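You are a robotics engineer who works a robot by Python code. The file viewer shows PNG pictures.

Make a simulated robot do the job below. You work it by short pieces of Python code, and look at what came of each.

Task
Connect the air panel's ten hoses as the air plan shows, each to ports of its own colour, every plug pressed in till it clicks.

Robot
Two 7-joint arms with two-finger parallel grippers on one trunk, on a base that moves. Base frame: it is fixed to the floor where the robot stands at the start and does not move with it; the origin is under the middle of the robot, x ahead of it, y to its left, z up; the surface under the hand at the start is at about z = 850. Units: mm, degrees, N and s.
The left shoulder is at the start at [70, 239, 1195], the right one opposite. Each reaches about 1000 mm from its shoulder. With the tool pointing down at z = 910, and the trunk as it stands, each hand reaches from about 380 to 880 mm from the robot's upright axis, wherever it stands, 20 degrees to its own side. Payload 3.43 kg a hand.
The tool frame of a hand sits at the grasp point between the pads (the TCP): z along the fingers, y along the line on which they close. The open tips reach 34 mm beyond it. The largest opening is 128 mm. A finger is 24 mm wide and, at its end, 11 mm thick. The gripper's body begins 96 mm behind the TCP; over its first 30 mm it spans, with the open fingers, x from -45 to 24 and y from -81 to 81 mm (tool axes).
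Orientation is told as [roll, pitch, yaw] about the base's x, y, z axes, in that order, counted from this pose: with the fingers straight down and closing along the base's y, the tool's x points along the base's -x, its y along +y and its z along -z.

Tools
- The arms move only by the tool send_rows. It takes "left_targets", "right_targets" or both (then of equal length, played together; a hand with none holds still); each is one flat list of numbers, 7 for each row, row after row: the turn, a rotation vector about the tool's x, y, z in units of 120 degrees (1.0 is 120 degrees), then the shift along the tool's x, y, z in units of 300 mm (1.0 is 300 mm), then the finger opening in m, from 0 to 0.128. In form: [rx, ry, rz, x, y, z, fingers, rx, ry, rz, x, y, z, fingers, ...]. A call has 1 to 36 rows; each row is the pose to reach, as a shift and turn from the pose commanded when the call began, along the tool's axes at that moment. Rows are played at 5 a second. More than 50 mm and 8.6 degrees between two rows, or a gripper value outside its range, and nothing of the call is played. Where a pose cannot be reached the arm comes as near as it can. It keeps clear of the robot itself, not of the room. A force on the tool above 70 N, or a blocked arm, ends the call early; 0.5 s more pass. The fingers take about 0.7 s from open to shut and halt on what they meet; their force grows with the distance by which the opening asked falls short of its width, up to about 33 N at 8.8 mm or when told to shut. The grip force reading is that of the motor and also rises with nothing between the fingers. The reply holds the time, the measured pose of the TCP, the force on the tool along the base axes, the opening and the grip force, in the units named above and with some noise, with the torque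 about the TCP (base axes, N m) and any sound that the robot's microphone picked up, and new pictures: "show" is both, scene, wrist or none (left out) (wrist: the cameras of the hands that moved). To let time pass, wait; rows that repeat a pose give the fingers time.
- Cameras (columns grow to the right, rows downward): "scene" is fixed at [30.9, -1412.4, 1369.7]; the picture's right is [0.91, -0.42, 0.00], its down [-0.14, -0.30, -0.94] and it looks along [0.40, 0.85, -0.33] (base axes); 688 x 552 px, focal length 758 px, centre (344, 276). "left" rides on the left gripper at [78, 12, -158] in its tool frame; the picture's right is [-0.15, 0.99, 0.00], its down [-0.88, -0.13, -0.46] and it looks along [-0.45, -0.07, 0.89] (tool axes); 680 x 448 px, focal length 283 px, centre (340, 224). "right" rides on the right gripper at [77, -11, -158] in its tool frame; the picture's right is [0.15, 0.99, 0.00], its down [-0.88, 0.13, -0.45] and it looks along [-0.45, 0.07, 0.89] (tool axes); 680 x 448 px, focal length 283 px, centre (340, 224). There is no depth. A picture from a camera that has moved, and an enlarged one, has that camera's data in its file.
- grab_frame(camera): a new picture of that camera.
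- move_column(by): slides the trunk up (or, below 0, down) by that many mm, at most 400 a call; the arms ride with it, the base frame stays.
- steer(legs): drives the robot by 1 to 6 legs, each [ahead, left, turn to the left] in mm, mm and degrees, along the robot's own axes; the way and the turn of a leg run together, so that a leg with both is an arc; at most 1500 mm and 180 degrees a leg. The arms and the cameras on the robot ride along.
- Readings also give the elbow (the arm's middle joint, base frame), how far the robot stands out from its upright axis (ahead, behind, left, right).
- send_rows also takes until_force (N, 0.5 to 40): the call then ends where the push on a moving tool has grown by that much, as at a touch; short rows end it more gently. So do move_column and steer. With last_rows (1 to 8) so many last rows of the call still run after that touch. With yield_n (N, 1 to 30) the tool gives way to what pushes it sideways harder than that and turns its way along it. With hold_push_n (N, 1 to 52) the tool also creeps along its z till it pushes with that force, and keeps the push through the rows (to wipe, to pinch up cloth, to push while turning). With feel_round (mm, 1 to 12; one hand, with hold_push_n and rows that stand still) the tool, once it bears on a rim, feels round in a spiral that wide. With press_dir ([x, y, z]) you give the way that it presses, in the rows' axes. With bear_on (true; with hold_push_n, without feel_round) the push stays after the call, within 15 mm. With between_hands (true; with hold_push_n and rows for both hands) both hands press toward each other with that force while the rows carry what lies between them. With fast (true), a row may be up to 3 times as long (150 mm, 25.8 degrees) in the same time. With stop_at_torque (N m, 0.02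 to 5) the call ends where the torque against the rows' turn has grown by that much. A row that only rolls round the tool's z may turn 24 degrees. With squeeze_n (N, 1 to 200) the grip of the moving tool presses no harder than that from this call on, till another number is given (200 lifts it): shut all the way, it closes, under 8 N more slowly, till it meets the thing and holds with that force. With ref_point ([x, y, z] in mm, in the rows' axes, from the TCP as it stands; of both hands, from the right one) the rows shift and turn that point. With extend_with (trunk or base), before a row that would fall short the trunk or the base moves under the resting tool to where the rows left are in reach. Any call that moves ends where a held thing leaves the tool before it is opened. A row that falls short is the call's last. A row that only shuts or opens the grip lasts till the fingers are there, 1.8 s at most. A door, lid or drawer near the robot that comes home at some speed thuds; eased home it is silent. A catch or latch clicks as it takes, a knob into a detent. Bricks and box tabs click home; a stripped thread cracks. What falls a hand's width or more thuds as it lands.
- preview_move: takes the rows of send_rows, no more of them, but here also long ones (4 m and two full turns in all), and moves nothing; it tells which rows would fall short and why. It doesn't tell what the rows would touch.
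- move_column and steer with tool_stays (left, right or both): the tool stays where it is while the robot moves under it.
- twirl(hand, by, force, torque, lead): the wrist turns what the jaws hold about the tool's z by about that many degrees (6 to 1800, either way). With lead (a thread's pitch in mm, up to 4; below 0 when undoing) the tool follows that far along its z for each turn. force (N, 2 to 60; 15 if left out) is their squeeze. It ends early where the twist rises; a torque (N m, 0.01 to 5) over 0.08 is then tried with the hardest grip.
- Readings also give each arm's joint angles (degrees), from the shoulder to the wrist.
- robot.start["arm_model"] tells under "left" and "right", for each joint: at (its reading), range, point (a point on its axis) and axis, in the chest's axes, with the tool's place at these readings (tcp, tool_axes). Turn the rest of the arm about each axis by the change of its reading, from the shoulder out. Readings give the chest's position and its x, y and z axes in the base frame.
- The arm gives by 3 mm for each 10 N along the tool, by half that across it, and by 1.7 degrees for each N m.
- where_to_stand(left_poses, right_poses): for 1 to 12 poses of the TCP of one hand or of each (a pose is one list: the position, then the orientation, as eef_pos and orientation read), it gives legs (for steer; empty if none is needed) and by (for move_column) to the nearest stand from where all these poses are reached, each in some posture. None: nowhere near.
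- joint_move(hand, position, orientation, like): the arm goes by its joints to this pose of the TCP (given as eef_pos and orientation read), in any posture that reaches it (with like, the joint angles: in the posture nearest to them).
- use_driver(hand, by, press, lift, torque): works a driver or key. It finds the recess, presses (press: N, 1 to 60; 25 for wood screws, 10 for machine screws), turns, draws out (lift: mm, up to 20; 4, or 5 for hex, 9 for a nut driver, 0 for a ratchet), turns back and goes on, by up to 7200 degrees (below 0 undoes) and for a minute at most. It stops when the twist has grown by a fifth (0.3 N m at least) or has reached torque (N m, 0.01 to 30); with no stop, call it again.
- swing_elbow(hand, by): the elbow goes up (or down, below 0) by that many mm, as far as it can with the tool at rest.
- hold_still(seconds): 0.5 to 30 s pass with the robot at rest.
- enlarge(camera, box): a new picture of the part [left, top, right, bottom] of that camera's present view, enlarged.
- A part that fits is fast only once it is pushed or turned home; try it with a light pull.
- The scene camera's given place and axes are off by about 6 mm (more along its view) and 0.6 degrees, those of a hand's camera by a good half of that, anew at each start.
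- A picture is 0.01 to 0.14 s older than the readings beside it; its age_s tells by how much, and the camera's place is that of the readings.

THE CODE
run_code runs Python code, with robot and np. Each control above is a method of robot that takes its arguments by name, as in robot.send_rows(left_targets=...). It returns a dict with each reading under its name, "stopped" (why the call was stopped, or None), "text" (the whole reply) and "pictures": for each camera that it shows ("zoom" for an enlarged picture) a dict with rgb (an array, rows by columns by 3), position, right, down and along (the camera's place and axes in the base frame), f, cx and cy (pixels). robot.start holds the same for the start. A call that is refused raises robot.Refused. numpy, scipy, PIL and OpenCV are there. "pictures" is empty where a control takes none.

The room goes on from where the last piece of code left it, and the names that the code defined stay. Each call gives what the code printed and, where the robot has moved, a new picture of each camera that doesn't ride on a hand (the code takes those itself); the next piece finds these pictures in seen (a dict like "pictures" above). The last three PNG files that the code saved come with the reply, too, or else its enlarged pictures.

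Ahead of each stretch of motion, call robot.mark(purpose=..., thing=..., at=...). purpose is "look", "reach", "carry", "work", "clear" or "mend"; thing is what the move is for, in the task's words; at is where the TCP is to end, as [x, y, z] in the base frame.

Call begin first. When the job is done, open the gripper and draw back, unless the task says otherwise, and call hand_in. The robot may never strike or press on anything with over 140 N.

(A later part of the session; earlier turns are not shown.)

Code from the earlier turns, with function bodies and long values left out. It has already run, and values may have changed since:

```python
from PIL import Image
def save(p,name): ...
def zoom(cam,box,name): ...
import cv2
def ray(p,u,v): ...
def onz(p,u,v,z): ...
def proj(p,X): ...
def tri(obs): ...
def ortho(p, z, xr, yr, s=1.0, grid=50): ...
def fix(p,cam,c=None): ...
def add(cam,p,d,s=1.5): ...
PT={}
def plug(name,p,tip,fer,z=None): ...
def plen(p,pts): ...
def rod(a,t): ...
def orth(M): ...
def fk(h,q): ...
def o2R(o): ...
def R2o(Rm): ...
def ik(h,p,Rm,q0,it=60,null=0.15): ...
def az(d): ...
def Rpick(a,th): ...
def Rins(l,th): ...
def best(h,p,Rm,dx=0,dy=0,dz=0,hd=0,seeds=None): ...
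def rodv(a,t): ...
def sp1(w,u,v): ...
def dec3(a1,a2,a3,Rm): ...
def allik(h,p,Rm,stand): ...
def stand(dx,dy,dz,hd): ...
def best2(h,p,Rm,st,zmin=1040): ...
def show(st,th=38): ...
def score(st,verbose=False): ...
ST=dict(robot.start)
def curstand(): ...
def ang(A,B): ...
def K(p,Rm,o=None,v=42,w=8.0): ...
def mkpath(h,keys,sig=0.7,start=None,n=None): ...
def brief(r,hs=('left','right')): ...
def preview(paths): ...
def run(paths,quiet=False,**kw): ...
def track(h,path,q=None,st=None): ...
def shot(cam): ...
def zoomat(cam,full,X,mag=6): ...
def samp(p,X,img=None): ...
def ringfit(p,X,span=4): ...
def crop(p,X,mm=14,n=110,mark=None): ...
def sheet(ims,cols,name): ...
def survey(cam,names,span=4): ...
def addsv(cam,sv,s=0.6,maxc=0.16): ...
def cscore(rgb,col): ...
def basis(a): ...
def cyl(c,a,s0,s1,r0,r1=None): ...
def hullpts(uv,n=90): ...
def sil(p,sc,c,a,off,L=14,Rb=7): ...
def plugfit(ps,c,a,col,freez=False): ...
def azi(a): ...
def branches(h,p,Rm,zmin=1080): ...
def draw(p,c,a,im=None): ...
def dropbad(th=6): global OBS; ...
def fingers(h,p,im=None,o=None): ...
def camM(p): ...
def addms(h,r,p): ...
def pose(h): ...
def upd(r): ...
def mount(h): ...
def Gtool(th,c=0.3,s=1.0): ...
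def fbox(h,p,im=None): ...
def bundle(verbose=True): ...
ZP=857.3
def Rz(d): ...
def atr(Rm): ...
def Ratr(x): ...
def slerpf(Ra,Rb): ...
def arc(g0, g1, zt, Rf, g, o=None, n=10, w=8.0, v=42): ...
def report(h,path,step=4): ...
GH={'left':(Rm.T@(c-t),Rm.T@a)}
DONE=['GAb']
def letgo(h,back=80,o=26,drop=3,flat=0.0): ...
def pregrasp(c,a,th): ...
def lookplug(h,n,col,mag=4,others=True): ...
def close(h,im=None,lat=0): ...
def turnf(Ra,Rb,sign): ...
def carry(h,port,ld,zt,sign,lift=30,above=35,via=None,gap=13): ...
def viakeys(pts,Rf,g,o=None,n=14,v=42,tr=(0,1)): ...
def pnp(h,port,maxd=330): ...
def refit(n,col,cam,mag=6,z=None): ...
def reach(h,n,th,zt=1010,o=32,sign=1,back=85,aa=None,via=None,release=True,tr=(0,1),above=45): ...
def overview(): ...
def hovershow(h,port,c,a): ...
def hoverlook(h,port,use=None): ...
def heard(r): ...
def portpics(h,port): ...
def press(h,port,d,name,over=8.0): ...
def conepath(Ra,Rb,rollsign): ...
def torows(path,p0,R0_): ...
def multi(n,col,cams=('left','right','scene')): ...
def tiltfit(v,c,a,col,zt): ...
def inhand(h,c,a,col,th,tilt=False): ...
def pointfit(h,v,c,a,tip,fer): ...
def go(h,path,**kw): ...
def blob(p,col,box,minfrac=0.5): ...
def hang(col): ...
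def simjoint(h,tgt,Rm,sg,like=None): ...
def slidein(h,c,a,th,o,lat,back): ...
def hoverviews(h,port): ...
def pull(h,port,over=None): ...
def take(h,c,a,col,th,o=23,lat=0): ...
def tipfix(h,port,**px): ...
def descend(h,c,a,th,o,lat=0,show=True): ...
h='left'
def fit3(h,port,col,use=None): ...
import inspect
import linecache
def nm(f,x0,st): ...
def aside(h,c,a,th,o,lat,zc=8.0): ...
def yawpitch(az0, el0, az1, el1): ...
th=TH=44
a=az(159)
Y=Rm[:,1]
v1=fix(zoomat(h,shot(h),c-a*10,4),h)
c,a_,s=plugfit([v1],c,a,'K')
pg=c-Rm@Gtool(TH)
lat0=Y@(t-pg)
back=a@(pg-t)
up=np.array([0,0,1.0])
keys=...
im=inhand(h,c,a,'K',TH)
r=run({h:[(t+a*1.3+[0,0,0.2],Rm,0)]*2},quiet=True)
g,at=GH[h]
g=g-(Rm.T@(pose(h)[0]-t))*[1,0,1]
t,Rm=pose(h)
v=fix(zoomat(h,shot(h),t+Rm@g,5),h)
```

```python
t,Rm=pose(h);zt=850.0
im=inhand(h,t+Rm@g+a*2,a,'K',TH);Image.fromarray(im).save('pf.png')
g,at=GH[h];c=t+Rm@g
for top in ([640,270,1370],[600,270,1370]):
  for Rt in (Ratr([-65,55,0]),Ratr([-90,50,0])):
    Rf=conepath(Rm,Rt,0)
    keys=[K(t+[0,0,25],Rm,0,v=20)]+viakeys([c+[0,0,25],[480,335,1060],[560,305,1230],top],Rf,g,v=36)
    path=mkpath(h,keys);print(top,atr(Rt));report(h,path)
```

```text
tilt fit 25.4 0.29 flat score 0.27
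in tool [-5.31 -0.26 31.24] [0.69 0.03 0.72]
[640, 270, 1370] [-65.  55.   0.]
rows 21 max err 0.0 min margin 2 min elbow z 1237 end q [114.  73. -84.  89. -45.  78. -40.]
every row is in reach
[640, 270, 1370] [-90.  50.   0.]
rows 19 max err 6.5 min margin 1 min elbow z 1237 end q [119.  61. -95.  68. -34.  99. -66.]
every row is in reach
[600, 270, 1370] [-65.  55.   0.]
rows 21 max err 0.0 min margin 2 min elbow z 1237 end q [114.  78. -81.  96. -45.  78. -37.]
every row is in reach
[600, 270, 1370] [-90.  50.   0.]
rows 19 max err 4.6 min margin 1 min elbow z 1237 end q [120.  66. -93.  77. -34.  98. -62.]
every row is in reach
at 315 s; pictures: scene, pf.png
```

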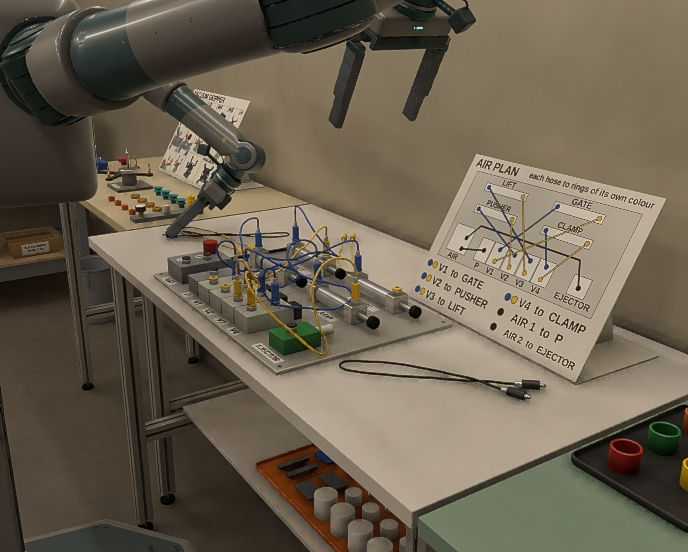

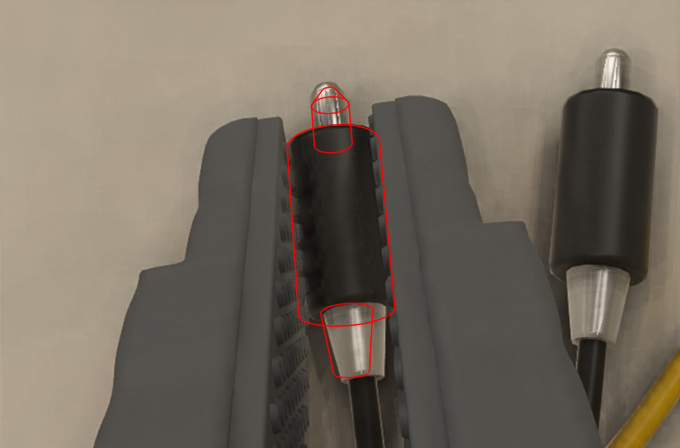

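```python
top=[620,260,1375];Rt=Ratr([-65,55,0]);x0=atr(Rm);x0[0]-=360;x1=np.array([-65,55,0.])
for bump,tr in ((0,(0,1)),(-20,(0,1)),(-25,(0,0.8)),(-35,(0,1))):
    Rf=lambda u:Ratr(x0+(x1-x0)*u+np.array([0,bump,0])*4*u*(1-u))
    keys=[K(t+[0,0,25],Rm,0,v=20)]+viakeys([c+[0,0,25],[480,335,1060],[555,300,1230],top],Rf,g,v=36,tr=tr)
    path=mkpath(h,keys);print(bump,tr,end=' ');report(h,path)
    print([int(x[0][5]) for x in track(h,path)],[int(x[2]) for x in track(h,path)])
```

```text
0 (0, 1) rows 21 max err 0.0 min margin 2 min elbow z 1237 end q [114.  75. -83.  93. -45.  77. -37.]
every row is in reach
[100, 102, 105, 107, 109, 111, 112, 112, 112, 112, 110, 108, 105, 102, 98, 93, 88, 83, 79, 77, 77] [14, 12, 9, 7, 5, 3, 2, 2, 2, 2, 4, 6, 9, 12, 16, 21, 26, 31, 35, 37, 37]
-20 (0, 1) rows 22 max err 0.0 min margin 10 min elbow z 1237 end q [114.  75. -81.  93. -46.  77. -37.]
every row is in reach
[100, 102, 103, 103, 103, 103, 104, 104, 104, 104, 104, 104, 103, 102, 100, 98, 94, 90, 86, 80, 77, 77] [14, 12, 11, 11, 11, 11, 10, 10, 10, 10, 10, 10, 11, 12, 14, 16, 20, 24, 28, 34, 37, 37]
-25 (0, 0.8) rows 25 max err 0.0 min margin 13 min elbow z 1237 end q [107.  74. -73.  93. -48.  79. -36.]
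every row is in reach
[100, 102, 102, 101, 100, 100, 99, 99, 99, 99, 99, 99, 98, 97, 96, 94, 91, 87, 82, 76, 74, 74, 77, 78, 78] [14, 12, 12, 13, 14, 14, 15, 15, 15, 15, 15, 15, 16, 17, 18, 20, 23, 27, 32, 38, 40, 40, 37, 36, 36]
-35 (0, 1) rows 24 max err 0.0 min margin 12 min elbow z 1237 end q [113.  75. -81.  93. -46.  77. -37.]
every row is in reach
[100, 102, 102, 101, 100, 99, 98, 98, 99, 99, 100, 101, 102, 103, 102, 102, 100, 98, 95, 91, 86, 81, 77, 77] [14, 12, 12, 13, 14, 15, 16, 16, 15, 15, 14, 13, 12, 11, 12, 12, 14, 16, 19, 23, 28, 33, 37, 37]
at 315 s; pictures: scene
```

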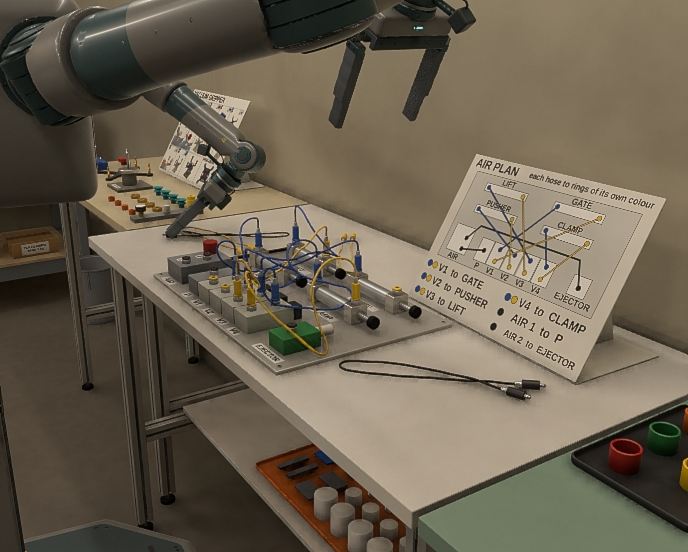

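```python
Rf=lambda u:Ratr(x0+(x1-x0)*u+np.array([0,-24,0])*4*u*(1-u))
ks=viakeys([c+[0,0,25],[480,335,1060],[560,295,1230],top],Rf,g,v=38,tr=(0,0.85))
for k_ in ks[-4:]:k_['v']=24
path=mkpath(h,[K(t+[0,0,25],Rm,0,v=20)]+ks)
robot.mark(purpose='carry',thing='black hose, drawn out from under the yellow hose',at=path[-1][0].tolist())
r=go(h,path)
z1=zoom('right',[230,170,370,280],'b.png');z2=zoom('scene',[150,60,400,280],'a.png')
```

```text
t 321.6 stopped: None
  left [604.7, 282.0, 1397.6] [-0.4, 55.2, 114.8] F [-0.2, 1.1, 0.2] T [-0.02, 0.02, -0.01] open 12.3 grip 33.0 q [121.9, 76.0, -90.9, 95.1, -43.6, 75.4, -38.1] elb [234.6, 535.9, 1365.4]
  | left joints allow a turn about the tool's z of: [140.0, -220.0]
at 322 s; pictures: scene, b.png, a.png
```

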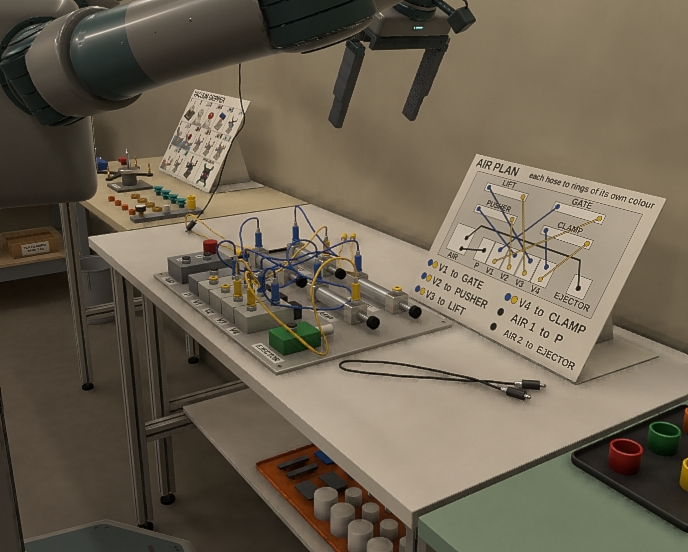

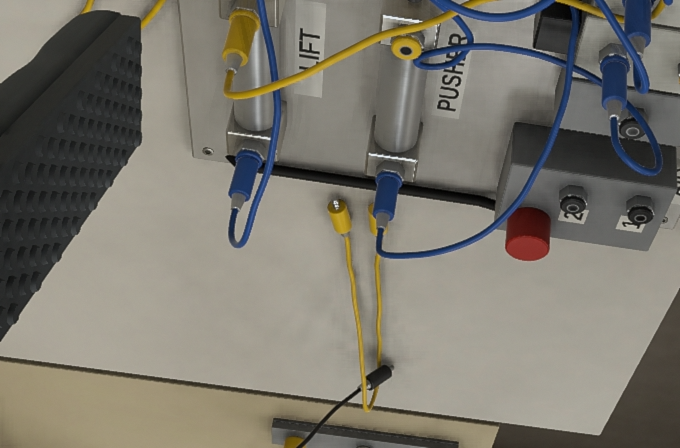

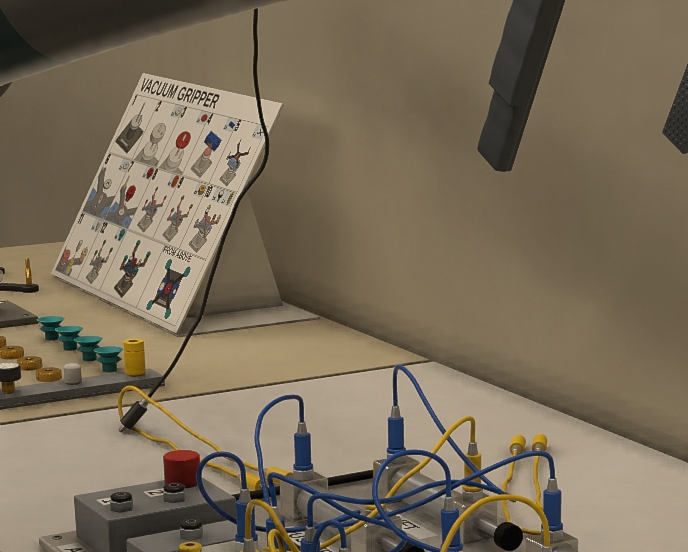

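```python
A=fix(zoom('scene',[178,185,238,245],'a.png'),'scene');B=fix(zoom('right',[290,250,324,278],'b.png'),'right')
Z2=fix(z2,'scene');Z1=fix(z1,'right')
print('plug',tri([(Z2,133,415),(Z1,380,375)]),'cross',tri([(Z2,148,398),(Z1,362,387)]))
t,Rm=pose(h);print(t+Rm@g,Rm@at)
```

```text
plug (array([458.99, 388.88, 866.04]), [0.8, 0.8]) cross (array([474.01, 385.79, 882.67]), [0.5, 0.5])
[ 616.76  261.53 1374.62] [ 0.42 -0.89  0.15]
at 322 s; pictures: a.png, b.png
```

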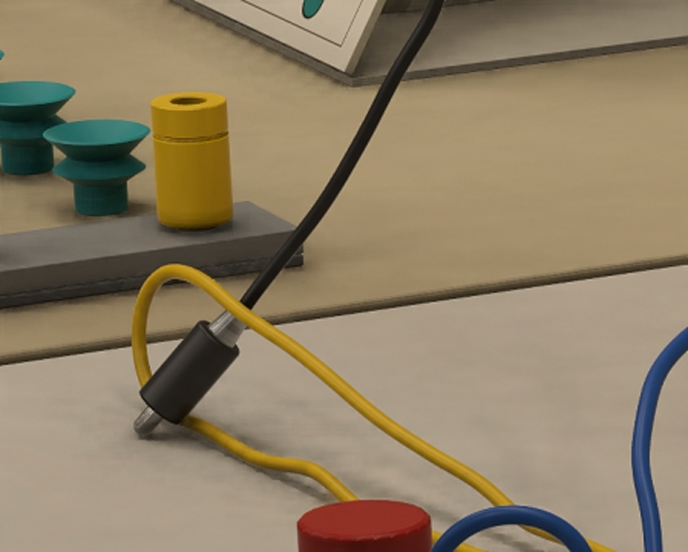

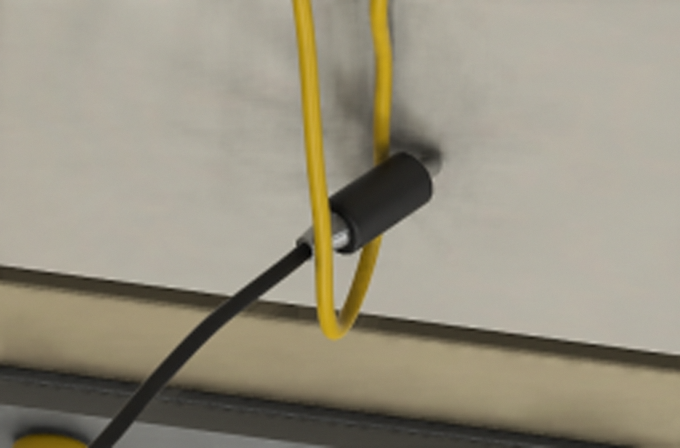

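```python
path=mkpath(h,[K(t+[20,0,45],Rm,0,v=7)])
robot.mark(purpose='carry',thing='black hose, drawn out from under the yellow hose',at=path[-1][0].tolist())
r=go(h,path)
z1=zoom('right',[230,190,370,300],'b.png');z2=zoom('scene',[170,160,320,270],'a.png')
```

```text
t 324.0 stopped: None
  left [625.1, 282.4, 1442.6] [-0.4, 55.2, 114.8] F [0.2, 0.3, -1.1] T [0.01, 0.03, -0.01] open 12.3 grip 33.2 q [123.5, 70.6, -88.7, 87.1, -43.3, 79.8, -37.1] elb [266.4, 521.5, 1386.1]
  | left joints allow a turn about the tool's z of: [140.0, -220.0]
at 325 s; pictures: scene, b.png, a.png
```

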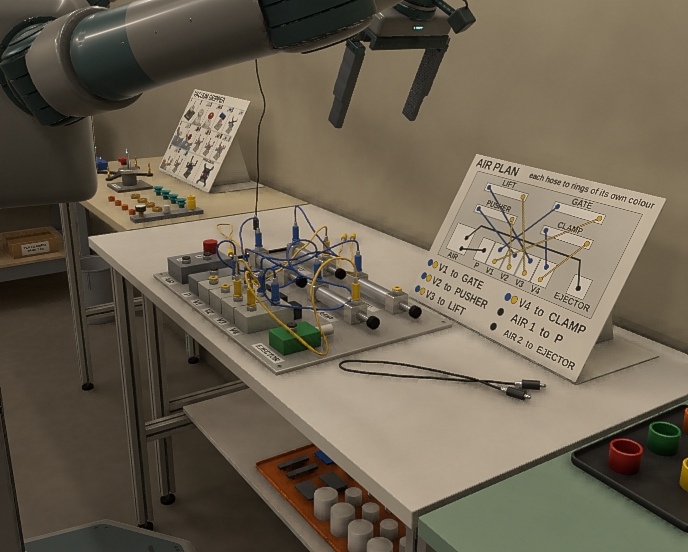

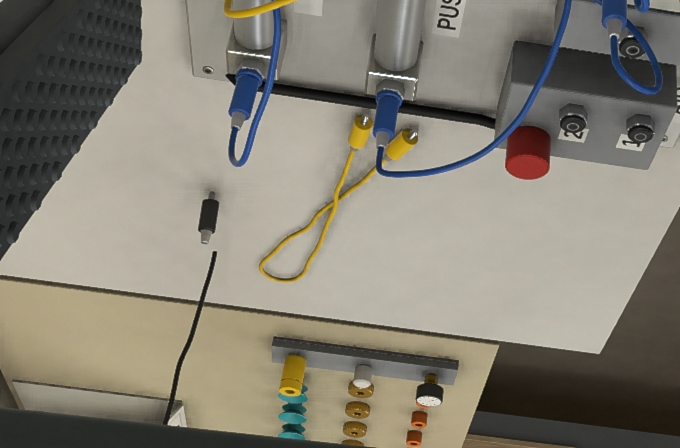

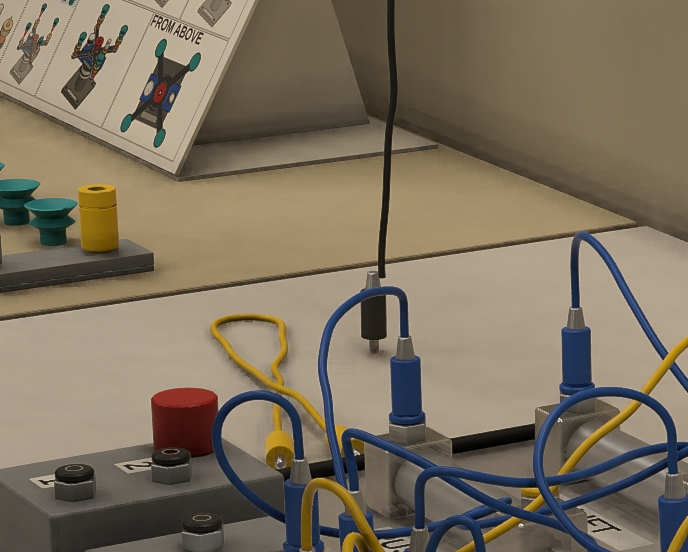

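```python
Z1=fix(z1,'right');print('yellow',[np.round(onz(Z1,*uv,853)) for uv in ((262,268),(300,277),(335,200),(285,235))],[np.round(onz(Z1,*uv,ZP)) for uv in ((366,120),(355,150),(414,135),(386,160))])
ims=[];pp=[]
for i in range(6):
    b_=fix(robot.enlarge(camera='right',box=[230,200,340,272])['pictures']['zoom'],'right');ims.append(cv2.resize(b_['rgb'],(453,299)));pp.append(b_)
sheet(ims,3,'a.png')
```

```text
yellow [array([566., 410., 853.]), array([531., 412., 853.]), array([525., 268., 853.]), array([555., 341., 853.])] [array([524., 142., 857.]), array([524., 184., 857.]), array([487., 147., 857.]), array([499., 188., 857.])]
at 326 s; pictures: a.png
```

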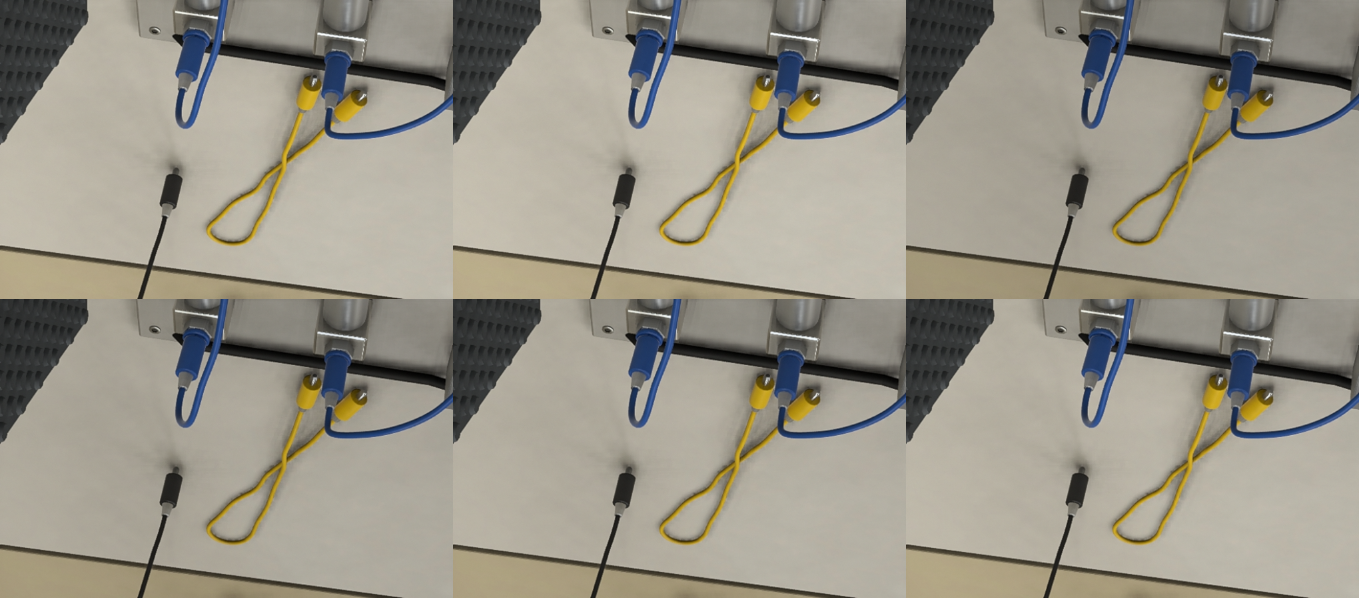

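```python
print('tip',onz(pp[-1],266,253,851))
t,Rm=pose(h);g,at=GH[h];c=t+Rm@g;th=np.degrees(np.arctan2(at[0],at[2]));ld=-5
Ri=Rins(az(ld),th);hov=PT['A1']+[0,0,36]
Rf=lambda u:Rpick(az(-65+(ld+65)*u),35+(90+th-35)*u)
print(ang(Rf(0),Rm),ang(Rf(1),Ri))
ks=viakeys([c,[605,228,1365],[520,145,1230],[420,60,1085],hov+[0,0,40]],Rf,g,v=36)
ks[0]['v']=22;ks[1]['v']=28
path=mkpath(h,ks+[K(hov-Ri@g,Ri,0,v=20)]);report(h,path)
robot.mark(purpose='carry',thing='black hose plug to AIR 1 port',at=path[-1][0].tolist())
r=go(h,path)
d=hoverlook(h,'A1');z1=zoom('right',[230,170,370,280],'b.png')
```

```text
tip [605.8  316.54 851.  ]
0.3007909659960905 5.48885471441346e-15
rows 22 max err 0.0 min margin 16 min elbow z 1235 end q [  83.   31. -107.  115.  -62.   84.   73.]
every row is in reach
t 331.7 stopped: None
  left [383.3, 18.8, 959.9] [-0.2, -43.5, 175.2] F [-0.3, -0.5, 0.6] T [0.0, 0.0, -0.01] open 12.3 grip 33.4 q [94.6, 26.7, -123.5, 116.2, -54.7, 71.0, 66.3] elb [516.7, 295.2, 1305.0]
  | left joints allow a turn about the tool's z of: [250.0, -120.0]
 ring left 0.004 [-1.12 -0.2   1.91] ok
 ring scene 0.136 [-0.05  0.   -0.03] ok
 ring right 0.112 [-0.37  0.65  1.04] ok
 depth scene 0.5 score 0.28 -0.01
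 depth right 1.25 score 0.21 0.02
lambda 1.0 port - tip [ -0.55   0.07 -10.45] axis [ 0.  0. -1.]
at 332 s; pictures: scene, pf.png, b.png
```

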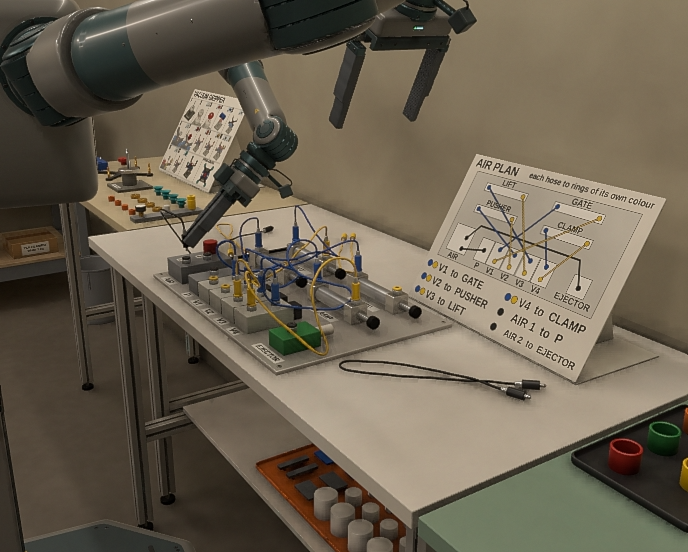

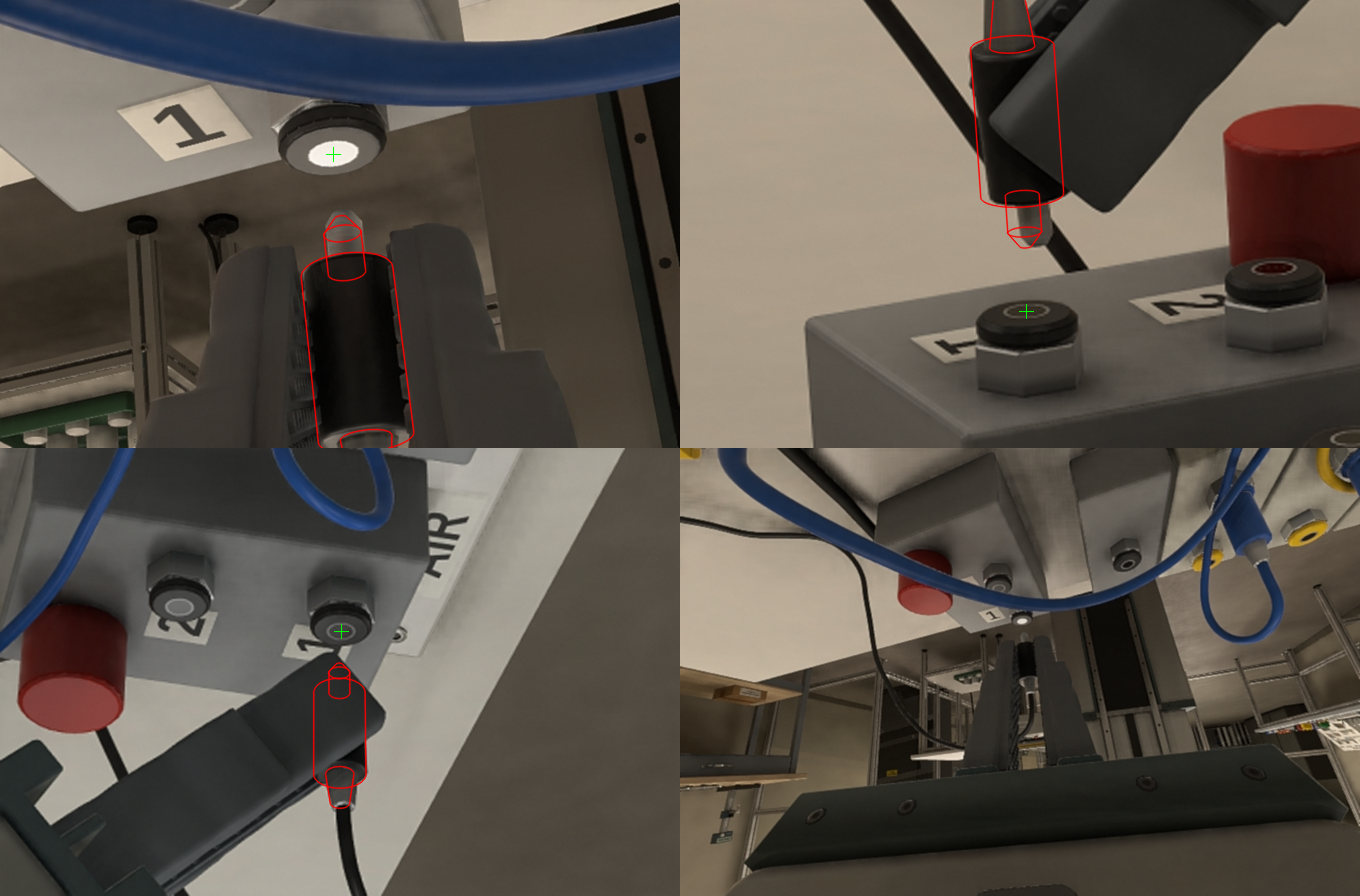

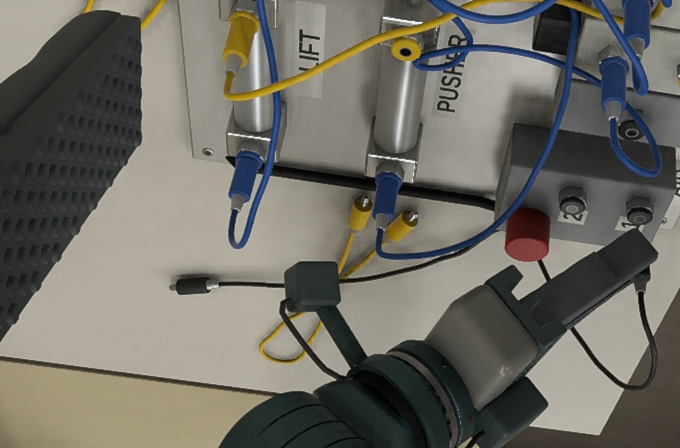

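```python
d=tipfix(h,'A1',left=(343,228),scene=(356,229))
if np.linalg.norm(d[:2])<4: ok=press(h,'A1',d,'black hose plug into AIR 1 port',over=8.5);print(ok)
z1=zoom('right',[240,220,330,280],'b.png')
```

```text
tip by hand [0.2, 0.2] port - tip [ -2.47   0.44 -11.  ]
press: stopped None sank 23.0 of 20.5 F [-2.1, 1.8, 22.2] ['heard: snap']
pull: F [-1.0, 0.9, -10.0] rose 4.8 []
True
at 336 s; pictures: scene, pf.png, b.png
```

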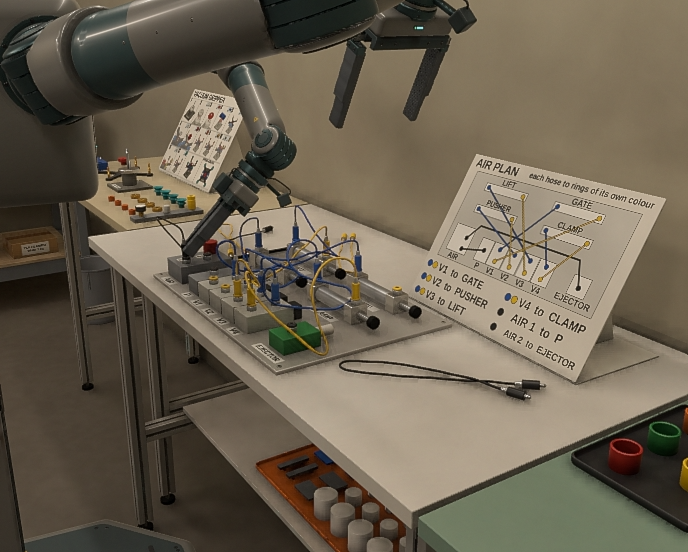

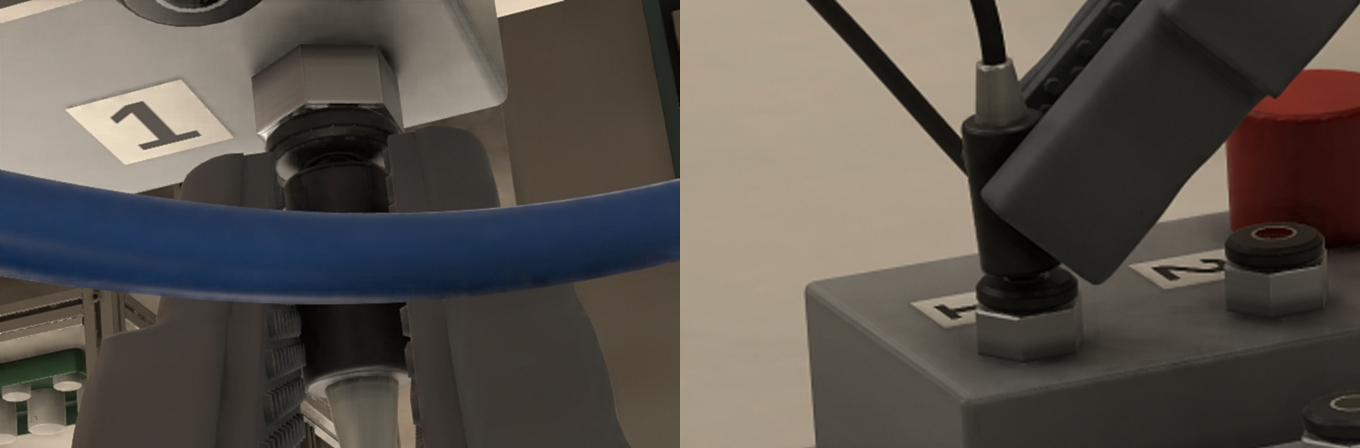

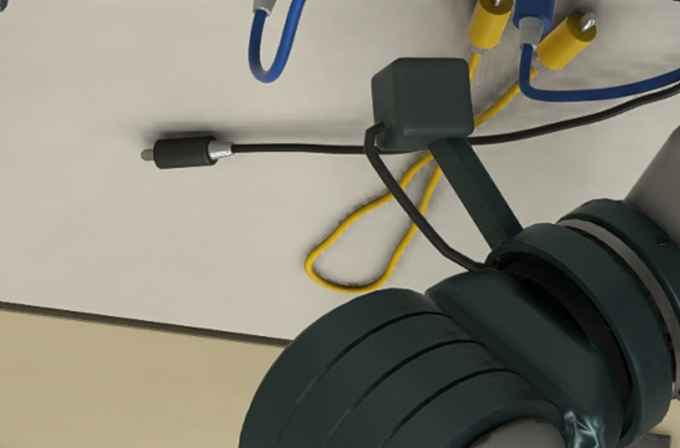

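```python
t,Rm=pose(h)
robot.mark(purpose='work',thing='black hose plug into AIR 1 port',at=(t+[0,0,-5.5]).tolist())
r=run({h:[(t+[0,0,-3],Rm,0),(t+[0,0,-5.5],Rm,0)]},quiet=True);print(r[h+'_force'],heard(r),pose(h)[0]-t)
portpics(h,'A1')
```

```text
[1.0, 2.7, 7.8] [] [-0.91 -0.02 -0.81]
at 336 s; pictures: scene, pf.png
```

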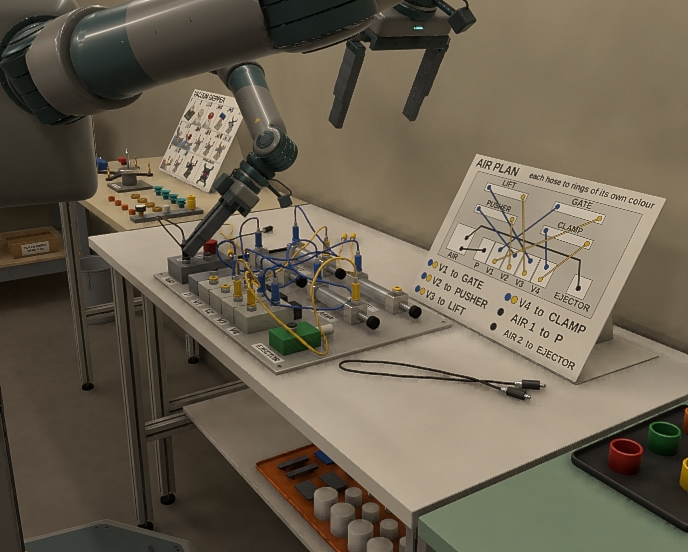

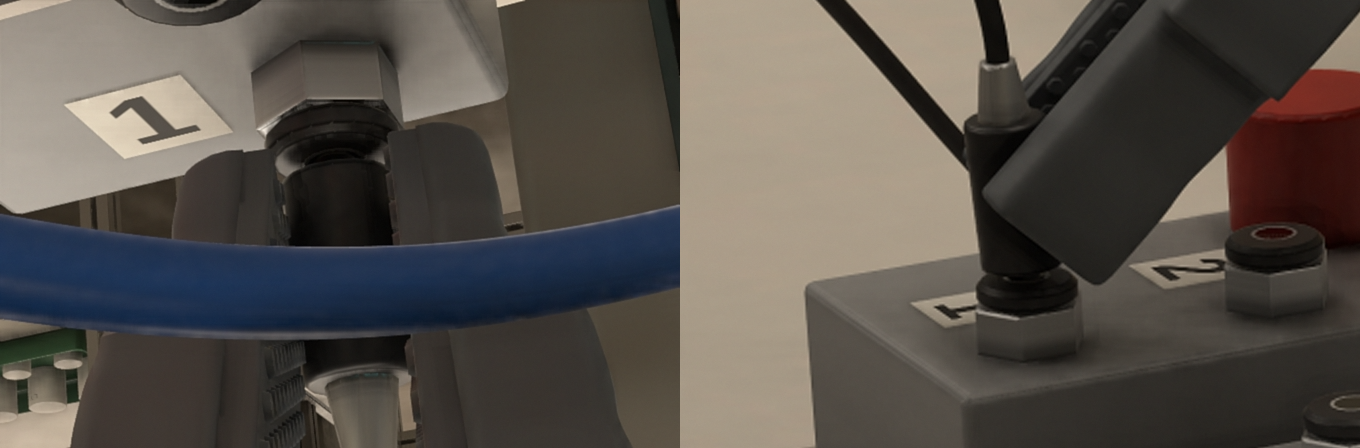

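```python
t,Rm=pose(h)
robot.mark(purpose='mend',thing='black hose plug into AIR 1 port',at=(t+[0,0,-3]).tolist())
r=run({h:[(t+[0,-0.5,-z],Rm,0) for z in (2,4,6,8,9.5)]},until_force=30,quiet=True);print(r['stopped'],r[h+'_force'],heard(r),pose(h)[0]-t)
portpics(h,'A1')
```

```text
None [-1.2, 5.3, 28.1] [] [ 0.38  0.12 -3.7 ]
at 338 s; pictures: scene, pf.png
```

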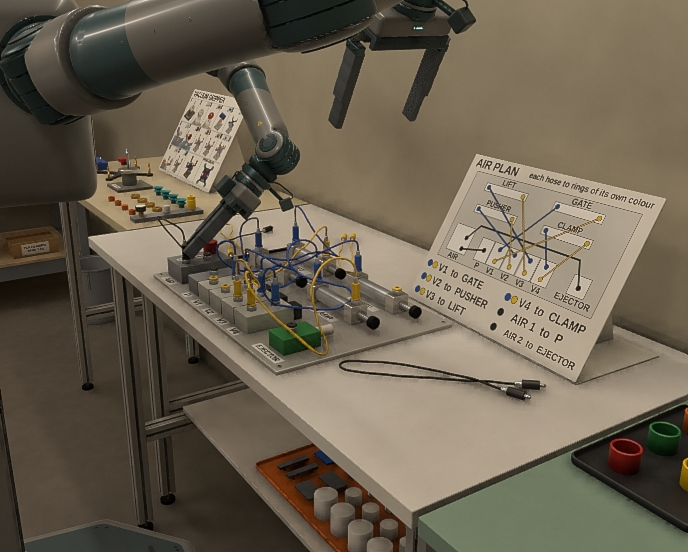

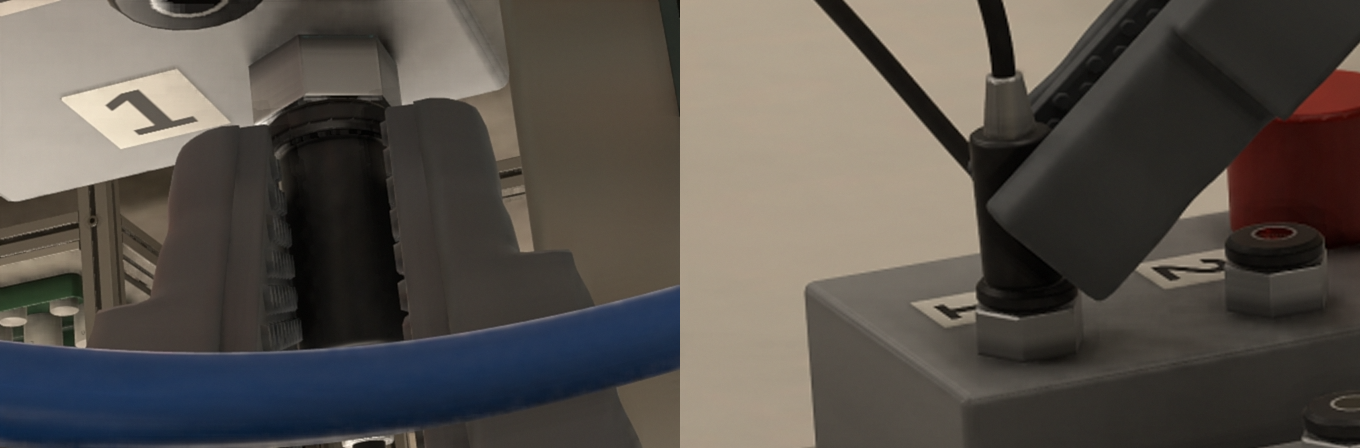

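```python
t,Rm=pose(h)
r=run({h:[(t+[0,1.0,-z],Rm,0) for z in (1.5,3.2)]},until_force=14,quiet=True);print(r['stopped'],r[h+'_force'],heard(r),pose(h)[0]-t)
print(r['text'])
ims=[]
for port in ('A1','V3y'):
    v=fix(zoomat('scene',shot('scene'),PT[port]+[0,0,13],14),'scene');ims.append(draw(v,PT[port]+[0,0,13],np.array([0,0,-1.]))[52:500,:680])
sheet(ims,2,'a.png')
```

```text
None [1.0, 5.3, 36.0] [] [ 2.22 -0.8  -0.53]
time: 338.4
left_eef_pos: [383.0, 20.1, 938.1]
left_orientation: [-0.5, -45.5, 175.1]
left_force: [1.0, 5.3, 36.0]
left_wrist_torque: [0.21, 1.02, -0.14]
left_opening: 12.5
left_grip_force: 33.1
left_joint angles: [91.7, 25.4, -124.8, 112.8, -54.6, 71.4, 63.8]
left_elbow: [520.2, 288.4, 1286.6]
right_eef_pos: [559.3, -403.0, 1246.5]
right_orientation: [-0.3, -27.4, 100.2]
right_force: [-0.5, -0.8, -0.2]
right_wrist_torque: [0.02, 0.0, -0.03]
right_opening: 126.8
right_grip_force: 0.0
right_joint angles: [117.7, 63.3, -100.6, 107.9, 128.3, -83.7, -54.9]
right_elbow: [315.3, -718.6, 1391.2]
left joints allow a turn about the tool's z of: [250.0, -120.0]
trunk travel left (down, up): [-774.0, 166.0]
robot x, y, heading: [49.7, -108.2, -0.2]
stands out: [600.0, 299.0, 478.0, 687.0]
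chest position: [52.7, -111.9, 1293.4]
chest axes: [[1.0, -0.0023, -0.0024], [0.0023, 1.0, 0.0011], [0.0024, -0.0011, 1.0]]
at 338 s; pictures: scene, a.png
```

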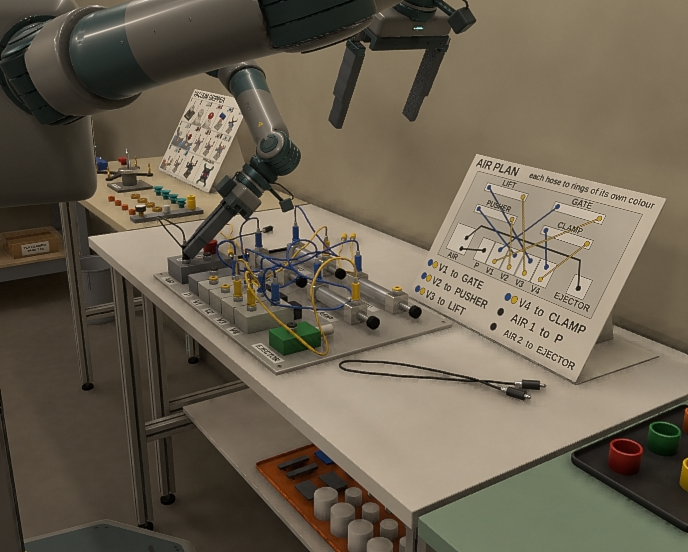

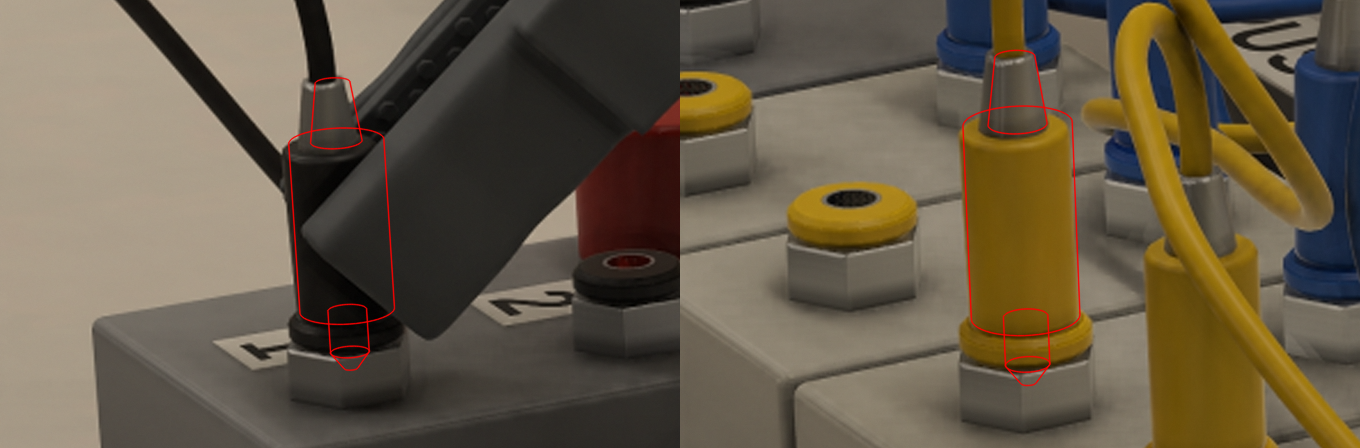

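```python
t,Rm=pose(h)
robot.mark(purpose='work',thing='black hose plug in AIR 1 port, light pull',at=(t+[0,0,1]).tolist())
r=run({h:[(t+[0,0.5,z],Rm,0) for z in (5,10,13.2,13.2)]},quiet=True);print(r['stopped'],r[h+'_force'],heard(r),pose(h)[0]-t)
v=fix(zoomat('scene',shot('scene'),PT['A1']+[0,0,13],14),'scene')
Z1=fix(zoom('right',[240,220,330,280],'b.png'),'right')
sheet([draw(v,PT['A1']+[0,0,13],np.array([0,0,-1.]))[52:500,:680],Z1['rgb']],2,'a.png')
def pull(h,port,over=None):
    t1,Rm=pose(h);up=max(0,ST[h+'_force'][2])/2.9+1.8
    r=run({h:[(t1+[0,0,z],Rm,0) for z in ((up*.4,up*.8,up,up) if up>5 else (up,up))]},quiet=True);print('pull: F',r[h+'_force'],'rose',round(pose(h)[0][2]-t1[2],1),heard(r))
    if port not in DONE: DONE.append(port)
plug('K1a',Z1,(141,155),(232,149))
```

```text
None [-2.6, 0.9, 3.7] [] [-1.56  1.16  2.13]
K1a [629.66 318.52 857.3 ] az 29.9 len 45.1
at 339 s; pictures: scene, b.png, a.png
```

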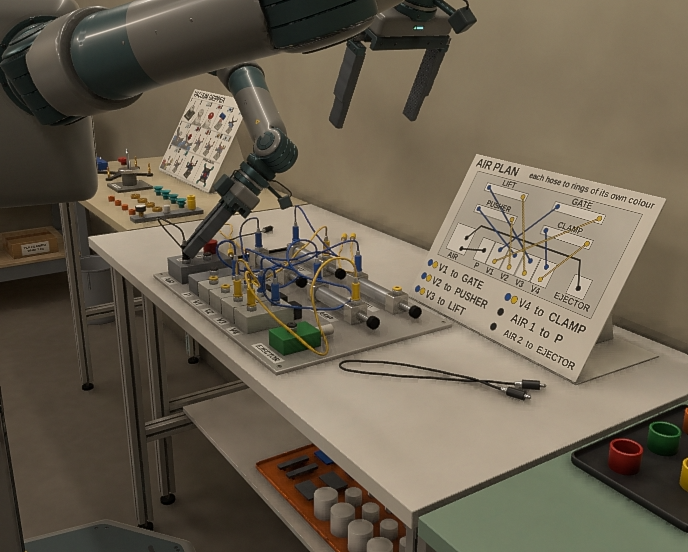

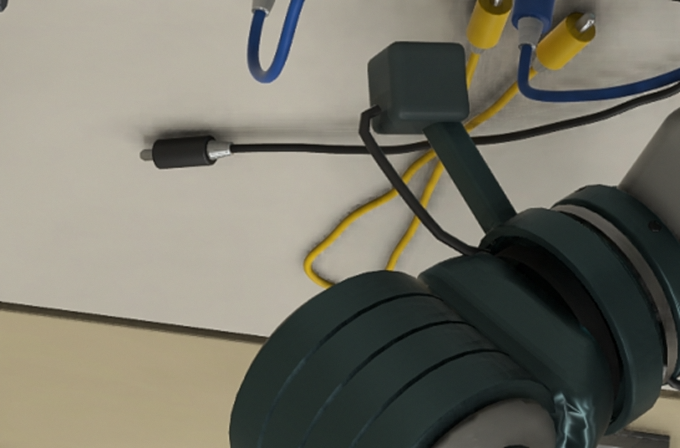

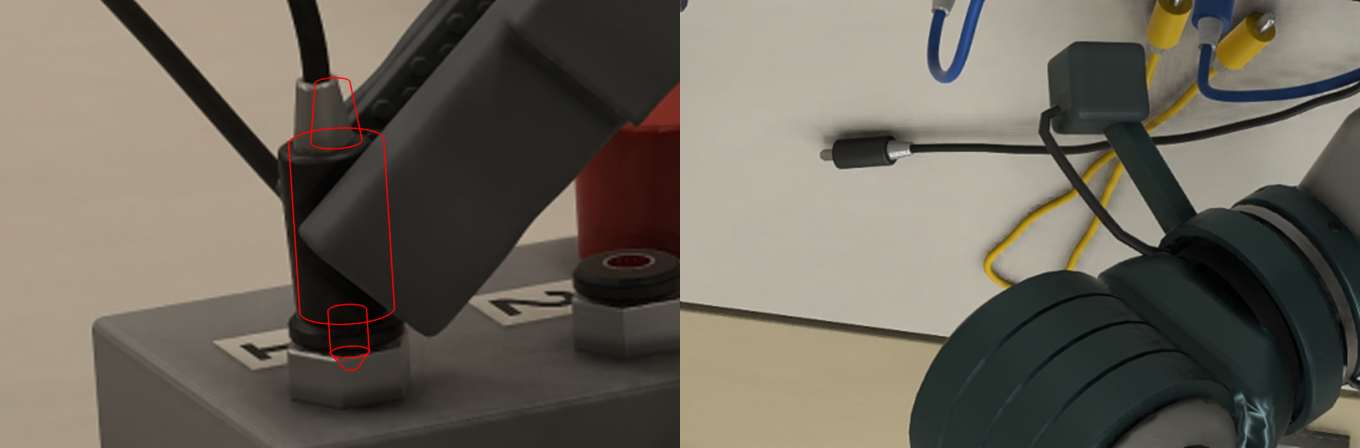

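```python
def pull(h,port,over=None):
    t1,Rm=pose(h);up=max(0,ST[h+'_force'][2])/2.5+1.8
    r=run({h:[(t1+[0,0,z],Rm,0) for z in ((up*.4,up*.8,up,up) if up>5 else (up,up))]},quiet=True);print('pull: F',r[h+'_force'],'rose',round(pose(h)[0][2]-t1[2],1),heard(r))
    if port not in DONE: DONE.append(port)
def seated(ports,cam='scene',mag=14,f='a.png'):
    ims=[]
    for port in ports:
        v=fix(zoomat(cam,shot(cam),PT[port]+[0,0,13],mag),cam);im=draw(v,PT[port]+[0,0,13],np.array([0,0,-1.]));ims.append(im[(im.shape[0]-448)//2:][:448,:680])
    sheet(ims,min(2,len(ims)),f)
pull(h,'A1');seated(['A1'])
```

```text
pull: F [-1.9, -1.7, -7.2] rose -0.3 []
at 340 s; pictures: scene, a.png
```

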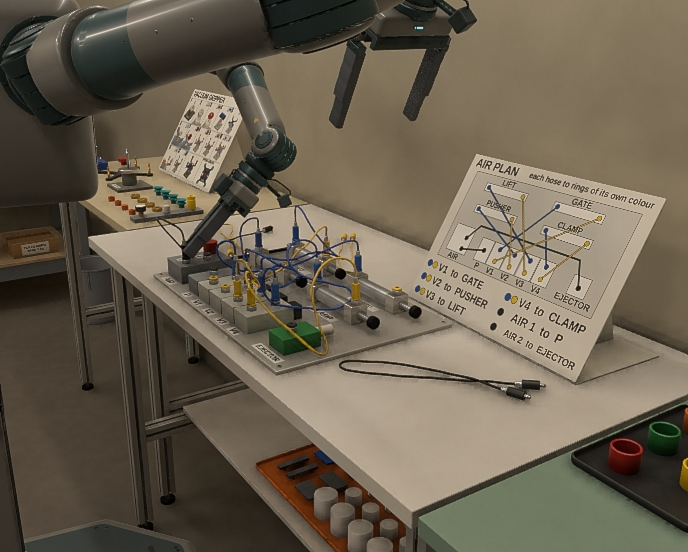

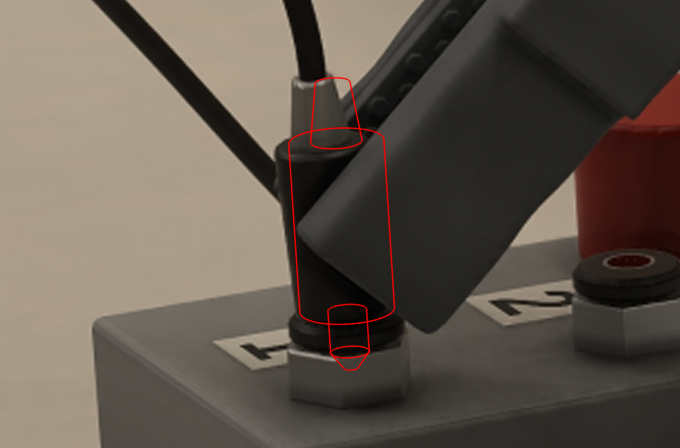

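```python
TH=38
path,pg=reach(h,'K1a',TH,zt=1040,o=28,sign=1,back=105);report(h,path)
robot.mark(purpose='reach',thing='free plug of the AIR 1 black hose',at=pg.tolist())
r=go(h,path)
c,a=lookplug(h,'K1a','K')
seated(['A1','V3y','V4y','LIy'],f='a.png')
```

```text
rows 22 max err 91.7 min margin 1 min elbow z 1216 end q [  74.   62. -116.  127. -163.   86.  119.]
left hand would fall short: row 19, 20, 21, 22 (row 19: joint 5 at its end (1 is at the shoulder); short by 7.0 mm and 1.0 degrees; another posture of the arm reaches the last pose; with extend_with the robot looks for a place from which the rows are in reach)
NOT RUN: left hand would fall short: row 19, 20, 21, 22 (row 19: joint 5 at its end (1 is at the shoulder); short by 7.0 mm and 1.0 degrees; another posture of the arm reaches the last pose; with extend_with the robot looks for a place from which the rows are in reach)
K1a was [629.66 318.52 857.3 ] 29.9 now [629.66 318.52 857.3 ] 29.9 score 0.0
at 340 s; pictures: scene, pf.png, a.png
```

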